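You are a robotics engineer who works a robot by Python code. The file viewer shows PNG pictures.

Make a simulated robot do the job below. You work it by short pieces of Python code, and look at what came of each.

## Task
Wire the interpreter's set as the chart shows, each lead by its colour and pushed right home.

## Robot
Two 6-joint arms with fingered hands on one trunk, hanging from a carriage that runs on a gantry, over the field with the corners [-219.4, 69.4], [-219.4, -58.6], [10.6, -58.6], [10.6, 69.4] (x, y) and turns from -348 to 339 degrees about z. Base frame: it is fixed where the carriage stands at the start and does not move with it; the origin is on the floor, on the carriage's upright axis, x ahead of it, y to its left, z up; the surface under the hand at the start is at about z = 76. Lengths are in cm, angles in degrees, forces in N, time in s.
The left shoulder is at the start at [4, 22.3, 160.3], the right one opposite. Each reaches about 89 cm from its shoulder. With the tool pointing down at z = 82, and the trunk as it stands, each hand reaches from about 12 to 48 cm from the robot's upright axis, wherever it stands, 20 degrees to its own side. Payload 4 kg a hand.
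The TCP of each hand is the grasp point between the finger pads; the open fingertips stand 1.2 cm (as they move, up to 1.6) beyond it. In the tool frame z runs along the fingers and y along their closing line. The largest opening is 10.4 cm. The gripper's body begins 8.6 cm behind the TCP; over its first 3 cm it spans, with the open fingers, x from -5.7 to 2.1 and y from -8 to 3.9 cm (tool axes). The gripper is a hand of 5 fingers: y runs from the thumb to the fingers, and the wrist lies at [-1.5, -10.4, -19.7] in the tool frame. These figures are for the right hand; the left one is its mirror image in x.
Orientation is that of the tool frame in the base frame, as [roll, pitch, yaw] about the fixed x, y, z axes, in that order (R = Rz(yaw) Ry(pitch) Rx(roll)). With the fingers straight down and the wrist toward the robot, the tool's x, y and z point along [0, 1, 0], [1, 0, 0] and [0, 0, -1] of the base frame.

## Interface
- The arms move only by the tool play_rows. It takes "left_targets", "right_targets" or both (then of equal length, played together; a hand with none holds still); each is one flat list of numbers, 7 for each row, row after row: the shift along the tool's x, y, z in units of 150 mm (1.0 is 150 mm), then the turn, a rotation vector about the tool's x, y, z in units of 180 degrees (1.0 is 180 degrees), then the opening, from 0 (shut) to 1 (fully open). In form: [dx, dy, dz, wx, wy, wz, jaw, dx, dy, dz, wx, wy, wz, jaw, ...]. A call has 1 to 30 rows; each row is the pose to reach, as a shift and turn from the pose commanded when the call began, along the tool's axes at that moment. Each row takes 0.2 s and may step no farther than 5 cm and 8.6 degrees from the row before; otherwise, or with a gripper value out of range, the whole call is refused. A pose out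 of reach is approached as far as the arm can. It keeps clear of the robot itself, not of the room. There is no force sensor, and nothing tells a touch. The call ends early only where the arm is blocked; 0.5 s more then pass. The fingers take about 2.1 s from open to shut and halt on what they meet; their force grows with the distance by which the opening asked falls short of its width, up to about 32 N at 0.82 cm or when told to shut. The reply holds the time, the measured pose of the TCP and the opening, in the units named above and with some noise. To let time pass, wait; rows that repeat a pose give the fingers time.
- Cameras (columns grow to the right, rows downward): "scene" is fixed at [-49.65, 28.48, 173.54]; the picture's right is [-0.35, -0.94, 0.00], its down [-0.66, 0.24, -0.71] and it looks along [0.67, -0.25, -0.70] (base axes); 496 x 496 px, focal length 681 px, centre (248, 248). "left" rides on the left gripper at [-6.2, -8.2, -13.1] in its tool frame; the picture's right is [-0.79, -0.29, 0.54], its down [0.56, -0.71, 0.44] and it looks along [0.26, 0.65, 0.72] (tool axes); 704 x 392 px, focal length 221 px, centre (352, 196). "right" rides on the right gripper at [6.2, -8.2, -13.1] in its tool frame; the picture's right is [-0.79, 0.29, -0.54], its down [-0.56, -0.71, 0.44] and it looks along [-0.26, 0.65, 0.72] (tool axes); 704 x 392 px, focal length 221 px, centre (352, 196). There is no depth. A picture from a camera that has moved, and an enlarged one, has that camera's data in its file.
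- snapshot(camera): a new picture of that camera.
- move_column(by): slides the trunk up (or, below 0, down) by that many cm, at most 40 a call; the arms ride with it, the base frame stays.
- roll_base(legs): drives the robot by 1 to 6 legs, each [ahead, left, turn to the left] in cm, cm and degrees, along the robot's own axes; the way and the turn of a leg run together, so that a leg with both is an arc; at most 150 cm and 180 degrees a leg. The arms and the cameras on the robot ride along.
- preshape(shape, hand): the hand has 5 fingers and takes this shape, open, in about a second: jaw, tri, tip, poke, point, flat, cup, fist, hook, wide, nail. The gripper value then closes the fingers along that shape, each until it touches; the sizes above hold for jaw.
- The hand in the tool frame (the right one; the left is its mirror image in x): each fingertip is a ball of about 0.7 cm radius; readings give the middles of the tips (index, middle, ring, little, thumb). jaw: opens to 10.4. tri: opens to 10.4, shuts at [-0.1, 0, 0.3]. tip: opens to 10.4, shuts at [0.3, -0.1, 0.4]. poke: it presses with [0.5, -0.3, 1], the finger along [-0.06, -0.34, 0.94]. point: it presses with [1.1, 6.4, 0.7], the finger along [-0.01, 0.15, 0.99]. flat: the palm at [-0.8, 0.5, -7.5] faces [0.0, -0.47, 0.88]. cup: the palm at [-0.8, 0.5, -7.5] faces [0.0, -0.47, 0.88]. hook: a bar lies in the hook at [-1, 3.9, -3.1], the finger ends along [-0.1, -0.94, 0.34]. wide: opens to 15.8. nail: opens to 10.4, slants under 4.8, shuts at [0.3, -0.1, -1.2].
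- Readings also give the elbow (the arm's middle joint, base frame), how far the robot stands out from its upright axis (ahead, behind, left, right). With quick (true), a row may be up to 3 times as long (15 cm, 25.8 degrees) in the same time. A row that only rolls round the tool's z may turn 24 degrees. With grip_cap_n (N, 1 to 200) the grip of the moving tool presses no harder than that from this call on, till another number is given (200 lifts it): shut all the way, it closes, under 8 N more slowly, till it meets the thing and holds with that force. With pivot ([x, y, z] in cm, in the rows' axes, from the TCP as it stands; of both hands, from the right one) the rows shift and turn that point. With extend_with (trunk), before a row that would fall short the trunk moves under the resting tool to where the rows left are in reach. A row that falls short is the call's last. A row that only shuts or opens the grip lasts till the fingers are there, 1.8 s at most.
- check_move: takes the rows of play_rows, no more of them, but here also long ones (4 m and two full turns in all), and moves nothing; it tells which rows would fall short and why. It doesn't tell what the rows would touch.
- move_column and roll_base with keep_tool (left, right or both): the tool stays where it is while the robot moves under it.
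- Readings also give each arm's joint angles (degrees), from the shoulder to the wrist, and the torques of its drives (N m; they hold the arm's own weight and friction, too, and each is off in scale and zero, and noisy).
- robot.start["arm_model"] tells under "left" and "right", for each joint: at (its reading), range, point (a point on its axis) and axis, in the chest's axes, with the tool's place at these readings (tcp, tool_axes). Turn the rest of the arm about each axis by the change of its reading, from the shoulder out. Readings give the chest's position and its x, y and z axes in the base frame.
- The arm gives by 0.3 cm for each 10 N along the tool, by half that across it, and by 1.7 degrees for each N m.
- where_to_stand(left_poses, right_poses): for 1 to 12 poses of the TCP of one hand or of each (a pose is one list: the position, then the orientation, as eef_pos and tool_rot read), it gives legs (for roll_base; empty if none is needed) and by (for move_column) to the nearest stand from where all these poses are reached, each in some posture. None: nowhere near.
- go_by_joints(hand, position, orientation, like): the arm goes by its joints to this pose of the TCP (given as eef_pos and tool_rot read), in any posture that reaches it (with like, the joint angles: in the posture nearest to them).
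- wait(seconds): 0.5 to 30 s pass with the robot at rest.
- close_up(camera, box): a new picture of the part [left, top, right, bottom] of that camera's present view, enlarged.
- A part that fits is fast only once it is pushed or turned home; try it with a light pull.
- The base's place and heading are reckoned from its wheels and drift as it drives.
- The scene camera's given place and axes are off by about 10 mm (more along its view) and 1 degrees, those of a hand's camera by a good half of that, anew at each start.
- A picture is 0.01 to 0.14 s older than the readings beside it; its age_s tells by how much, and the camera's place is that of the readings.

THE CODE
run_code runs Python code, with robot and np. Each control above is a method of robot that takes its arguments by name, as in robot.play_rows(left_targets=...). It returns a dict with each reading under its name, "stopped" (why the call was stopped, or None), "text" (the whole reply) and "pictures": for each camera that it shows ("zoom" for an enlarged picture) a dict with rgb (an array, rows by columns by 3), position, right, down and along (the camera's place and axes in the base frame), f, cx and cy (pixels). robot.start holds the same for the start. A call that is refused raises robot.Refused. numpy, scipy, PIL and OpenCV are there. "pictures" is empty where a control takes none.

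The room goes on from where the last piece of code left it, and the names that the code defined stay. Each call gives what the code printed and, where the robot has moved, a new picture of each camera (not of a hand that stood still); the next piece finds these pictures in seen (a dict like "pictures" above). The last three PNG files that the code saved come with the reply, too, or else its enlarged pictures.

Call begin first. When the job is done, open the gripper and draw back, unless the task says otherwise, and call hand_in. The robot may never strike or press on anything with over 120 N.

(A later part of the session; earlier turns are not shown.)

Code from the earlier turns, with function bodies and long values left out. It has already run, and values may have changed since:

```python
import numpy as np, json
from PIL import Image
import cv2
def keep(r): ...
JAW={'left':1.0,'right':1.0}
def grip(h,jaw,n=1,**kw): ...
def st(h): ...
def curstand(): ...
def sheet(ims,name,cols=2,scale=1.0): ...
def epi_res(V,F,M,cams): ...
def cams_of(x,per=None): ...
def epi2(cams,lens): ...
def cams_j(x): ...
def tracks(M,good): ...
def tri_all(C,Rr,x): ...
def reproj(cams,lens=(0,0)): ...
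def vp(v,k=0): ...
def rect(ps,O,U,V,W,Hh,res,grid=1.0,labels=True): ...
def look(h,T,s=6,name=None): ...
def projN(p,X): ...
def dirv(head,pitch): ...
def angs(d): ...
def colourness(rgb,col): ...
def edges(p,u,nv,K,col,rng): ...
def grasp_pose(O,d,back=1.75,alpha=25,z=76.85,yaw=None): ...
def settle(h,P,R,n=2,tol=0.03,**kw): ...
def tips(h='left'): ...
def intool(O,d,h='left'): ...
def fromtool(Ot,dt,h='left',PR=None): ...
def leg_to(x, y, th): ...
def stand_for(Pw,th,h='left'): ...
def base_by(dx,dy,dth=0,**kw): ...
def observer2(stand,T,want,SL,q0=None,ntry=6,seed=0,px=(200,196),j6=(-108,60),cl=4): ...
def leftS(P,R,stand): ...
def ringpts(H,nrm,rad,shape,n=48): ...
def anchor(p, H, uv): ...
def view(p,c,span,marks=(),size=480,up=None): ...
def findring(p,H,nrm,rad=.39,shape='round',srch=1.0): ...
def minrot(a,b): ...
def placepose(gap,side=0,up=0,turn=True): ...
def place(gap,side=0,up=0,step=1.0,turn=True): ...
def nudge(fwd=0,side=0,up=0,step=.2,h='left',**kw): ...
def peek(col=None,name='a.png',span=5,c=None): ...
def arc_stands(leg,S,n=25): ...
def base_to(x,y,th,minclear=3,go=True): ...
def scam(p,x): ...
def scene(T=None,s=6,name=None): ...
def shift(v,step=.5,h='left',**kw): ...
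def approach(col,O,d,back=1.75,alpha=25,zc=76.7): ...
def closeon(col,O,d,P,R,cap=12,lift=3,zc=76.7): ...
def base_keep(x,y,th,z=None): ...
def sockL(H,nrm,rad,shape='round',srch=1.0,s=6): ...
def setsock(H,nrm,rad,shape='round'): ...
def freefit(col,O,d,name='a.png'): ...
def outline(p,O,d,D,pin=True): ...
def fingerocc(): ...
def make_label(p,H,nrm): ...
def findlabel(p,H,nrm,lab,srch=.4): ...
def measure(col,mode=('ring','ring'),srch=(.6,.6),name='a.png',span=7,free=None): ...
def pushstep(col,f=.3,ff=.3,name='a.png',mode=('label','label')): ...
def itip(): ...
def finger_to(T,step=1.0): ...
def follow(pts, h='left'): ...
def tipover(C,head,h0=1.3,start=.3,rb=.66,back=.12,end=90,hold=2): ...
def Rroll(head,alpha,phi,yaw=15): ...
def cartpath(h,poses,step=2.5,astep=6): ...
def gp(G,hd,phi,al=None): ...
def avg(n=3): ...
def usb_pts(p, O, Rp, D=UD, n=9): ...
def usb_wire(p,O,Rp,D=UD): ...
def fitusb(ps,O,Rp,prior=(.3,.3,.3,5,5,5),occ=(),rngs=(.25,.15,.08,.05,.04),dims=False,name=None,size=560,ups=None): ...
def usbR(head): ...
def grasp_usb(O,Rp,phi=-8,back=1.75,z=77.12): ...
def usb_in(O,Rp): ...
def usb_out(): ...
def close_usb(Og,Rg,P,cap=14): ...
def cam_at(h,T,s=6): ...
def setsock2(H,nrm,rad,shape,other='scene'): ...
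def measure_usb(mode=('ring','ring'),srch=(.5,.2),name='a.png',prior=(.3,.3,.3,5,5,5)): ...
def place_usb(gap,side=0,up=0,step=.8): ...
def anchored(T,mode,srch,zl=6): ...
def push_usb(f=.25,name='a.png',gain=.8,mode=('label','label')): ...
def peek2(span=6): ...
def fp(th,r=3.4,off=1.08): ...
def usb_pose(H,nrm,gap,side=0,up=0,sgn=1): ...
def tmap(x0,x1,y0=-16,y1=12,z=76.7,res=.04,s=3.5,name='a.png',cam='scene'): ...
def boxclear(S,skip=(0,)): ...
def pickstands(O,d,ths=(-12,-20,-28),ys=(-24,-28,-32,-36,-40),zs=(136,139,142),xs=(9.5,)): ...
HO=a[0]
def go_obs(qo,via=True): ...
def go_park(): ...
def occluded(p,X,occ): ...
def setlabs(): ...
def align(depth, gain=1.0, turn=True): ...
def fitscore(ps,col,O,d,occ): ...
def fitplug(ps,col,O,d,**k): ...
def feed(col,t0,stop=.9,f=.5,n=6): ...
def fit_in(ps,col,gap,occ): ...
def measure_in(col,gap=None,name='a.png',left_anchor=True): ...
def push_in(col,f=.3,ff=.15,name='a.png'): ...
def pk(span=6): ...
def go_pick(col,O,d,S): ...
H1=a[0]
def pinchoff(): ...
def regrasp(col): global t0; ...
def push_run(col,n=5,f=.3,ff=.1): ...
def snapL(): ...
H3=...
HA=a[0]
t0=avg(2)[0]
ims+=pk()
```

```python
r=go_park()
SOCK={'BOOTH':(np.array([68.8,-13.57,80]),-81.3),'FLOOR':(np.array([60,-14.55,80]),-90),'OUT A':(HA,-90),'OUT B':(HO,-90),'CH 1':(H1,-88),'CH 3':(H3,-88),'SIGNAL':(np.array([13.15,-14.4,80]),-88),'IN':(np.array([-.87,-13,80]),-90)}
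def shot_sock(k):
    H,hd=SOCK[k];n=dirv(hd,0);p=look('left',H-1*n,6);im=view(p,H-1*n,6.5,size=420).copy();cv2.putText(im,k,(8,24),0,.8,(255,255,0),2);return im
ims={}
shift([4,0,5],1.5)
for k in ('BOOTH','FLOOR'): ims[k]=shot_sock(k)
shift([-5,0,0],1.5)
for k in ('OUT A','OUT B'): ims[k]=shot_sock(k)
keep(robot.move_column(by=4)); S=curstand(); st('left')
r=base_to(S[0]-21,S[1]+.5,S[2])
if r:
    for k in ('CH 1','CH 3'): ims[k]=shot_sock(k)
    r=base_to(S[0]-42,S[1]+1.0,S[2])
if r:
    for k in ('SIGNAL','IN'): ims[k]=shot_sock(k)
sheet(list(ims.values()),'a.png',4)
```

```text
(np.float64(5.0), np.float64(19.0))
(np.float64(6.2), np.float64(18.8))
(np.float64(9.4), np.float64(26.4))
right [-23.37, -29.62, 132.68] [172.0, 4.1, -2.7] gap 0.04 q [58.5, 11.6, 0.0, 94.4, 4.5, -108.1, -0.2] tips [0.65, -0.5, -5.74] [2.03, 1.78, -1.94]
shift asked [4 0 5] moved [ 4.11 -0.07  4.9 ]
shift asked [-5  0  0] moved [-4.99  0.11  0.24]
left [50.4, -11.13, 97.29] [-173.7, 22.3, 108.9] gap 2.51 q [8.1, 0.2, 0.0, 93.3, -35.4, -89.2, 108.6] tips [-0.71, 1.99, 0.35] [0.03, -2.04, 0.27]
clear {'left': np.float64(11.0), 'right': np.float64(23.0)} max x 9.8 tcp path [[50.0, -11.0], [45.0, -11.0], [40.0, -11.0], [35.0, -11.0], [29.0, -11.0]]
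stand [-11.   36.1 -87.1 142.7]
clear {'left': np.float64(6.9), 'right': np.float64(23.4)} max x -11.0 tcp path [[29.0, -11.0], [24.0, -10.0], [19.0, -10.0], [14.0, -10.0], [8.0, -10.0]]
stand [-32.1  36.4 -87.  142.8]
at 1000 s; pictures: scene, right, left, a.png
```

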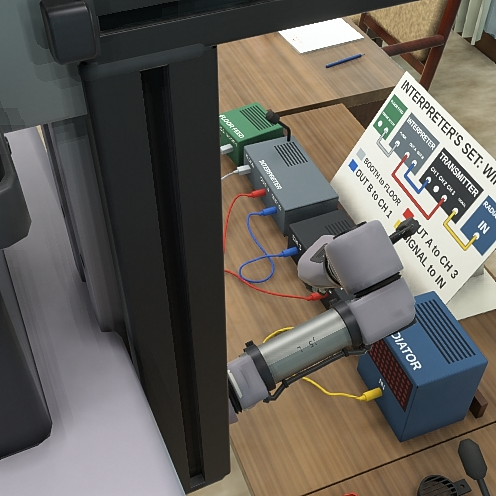

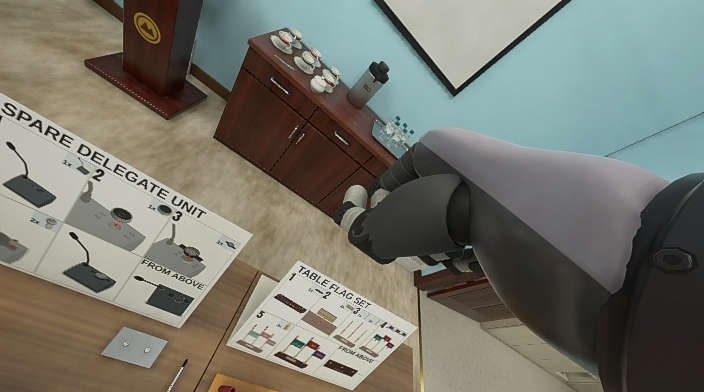

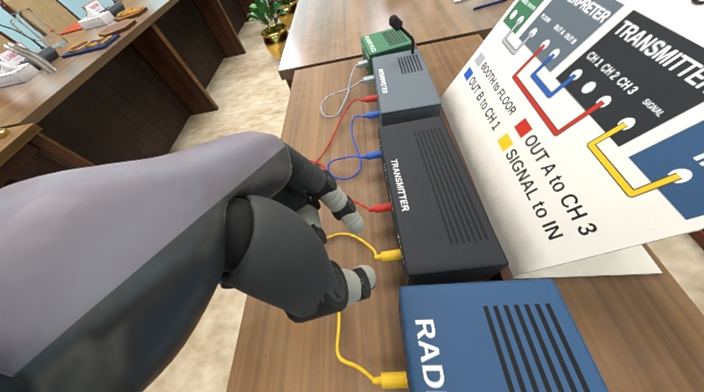

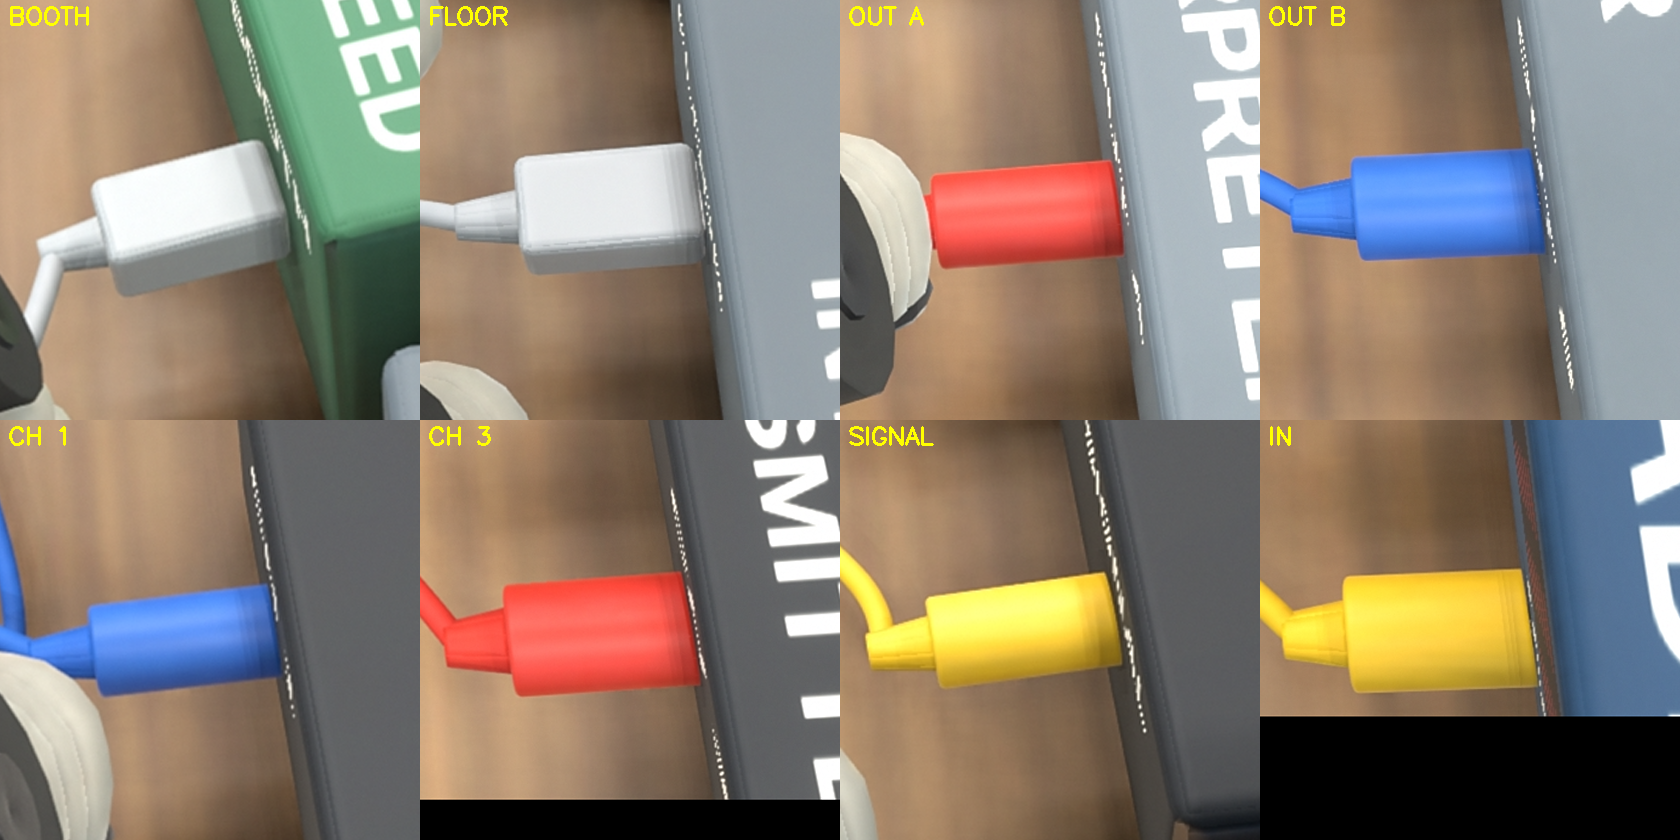

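```python
keep(robot.move_column(by=14)); r=base_to(5,60,-88)
keep(robot.preshape(shape='jaw',hand='left')); JAW['left']=1.0; grip('left',1.0,2)
keep(robot.preshape(shape='jaw',hand='right')); JAW['right']=1.0; grip('right',1.0,2)
keep(robot.wait(seconds=3)); st('left'); st('right')
now=robot.snapshot(camera='scene')['pictures']['scene']['rgb']; start=robot.start['pictures']['scene']['rgb']
sheet([start,now],'a.png',2,1.5)
sheet([robot.close_up(camera='scene',box=[325,65,496,275])['pictures']['zoom']['rgb']],'b.png',1,1.5)
Image.fromarray(robot.close_up(camera='scene',box=[160,110,470,440])['pictures']['zoom']['rgb']).resize((930,990)).save('c.png')
```

```text
clear {'left': np.float64(18.9), 'right': np.float64(34.2)} max x 5.0 tcp path [[8.0, -10.0], [17.0, -4.0], [26.0, 1.0], [35.0, 7.0], [45.0, 13.0]]
stand [  4.8  60.2 -87.9 156.5]
left [44.62, 12.91, 111.39] [-173.7, 22.3, 107.9] gap 9.74 q [8.2, 0.1, 0.0, 93.6, -35.4, -89.6, 108.4] tips [-1.09, 5.52, 0.39] [0.0, -6.08, 0.05]
right [-29.43, -4.46, 150.72] [171.9, 4.3, -3.6] gap 10.29 q [59.4, 11.4, 0.0, 94.0, 4.3, -108.5, -0.5] tips [1.01, 5.69, 0.3] [0.06, -6.08, 0.14]
at 1013 s; pictures: scene, right, left, a.png, b.png, c.png
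```

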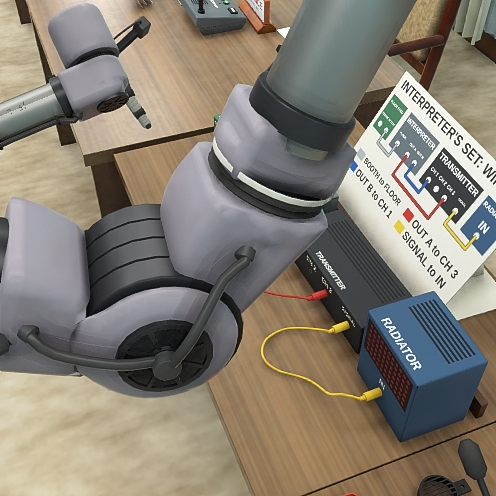

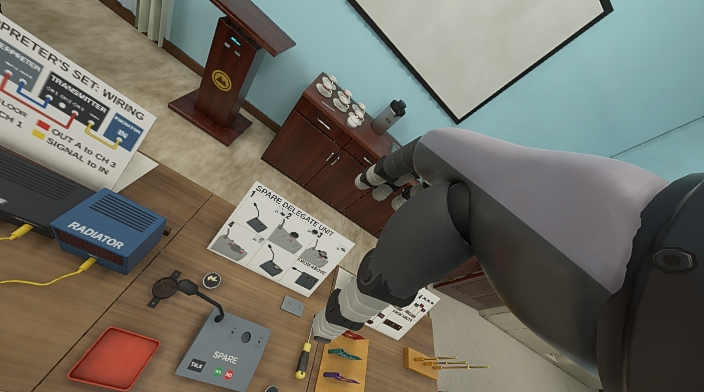

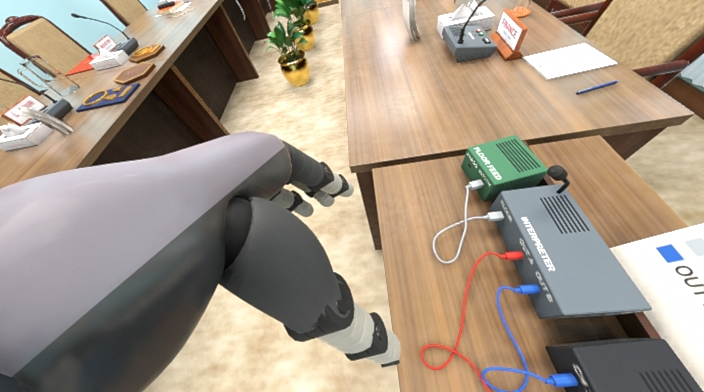

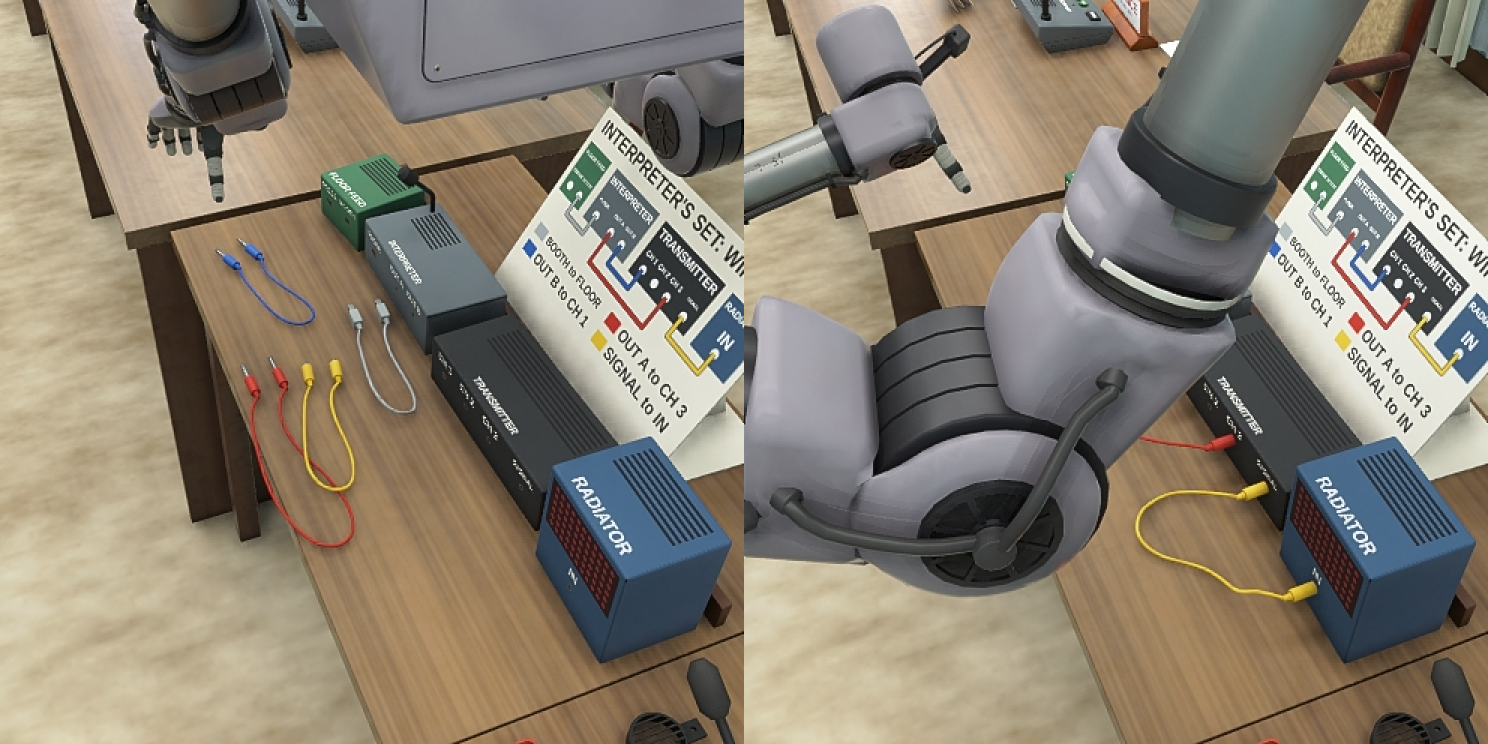

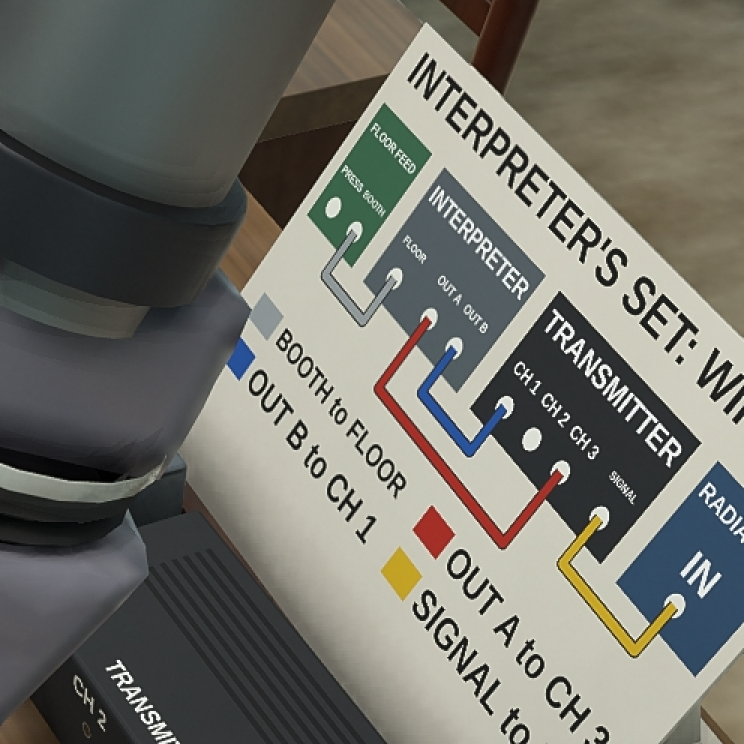

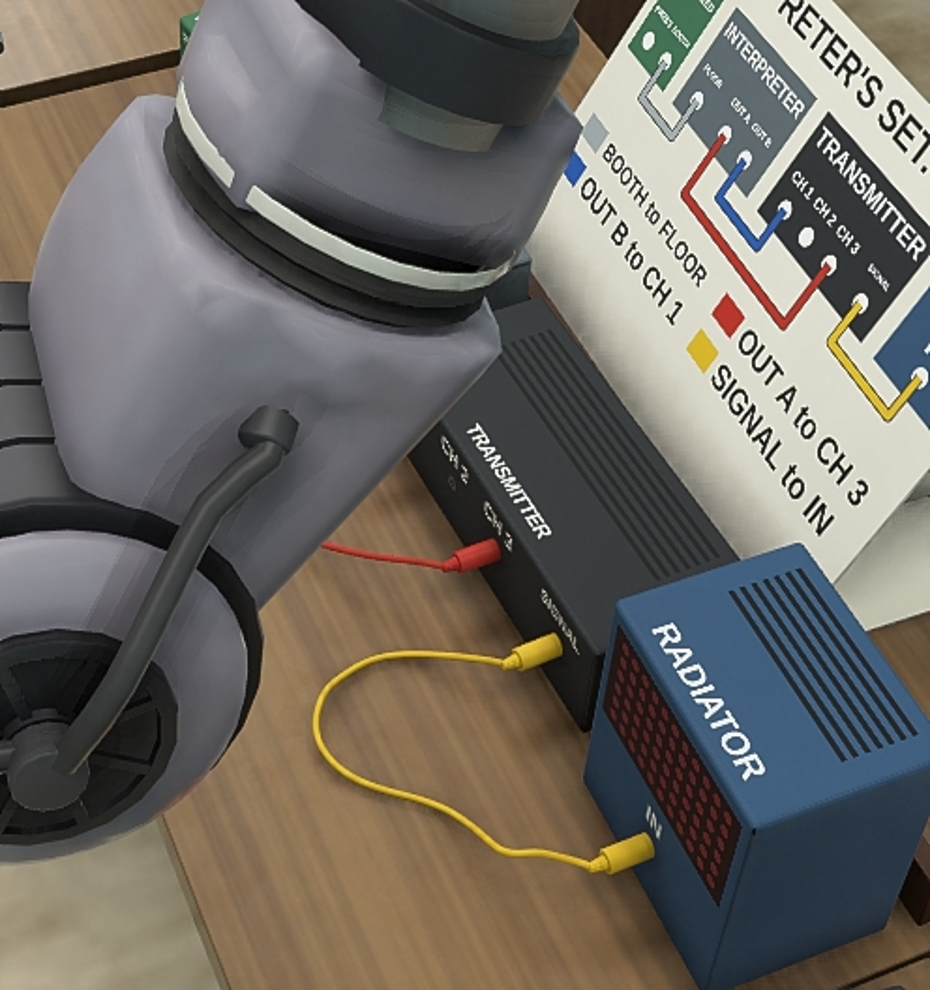

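Request:
hand_in()

```text
Handed in.
```

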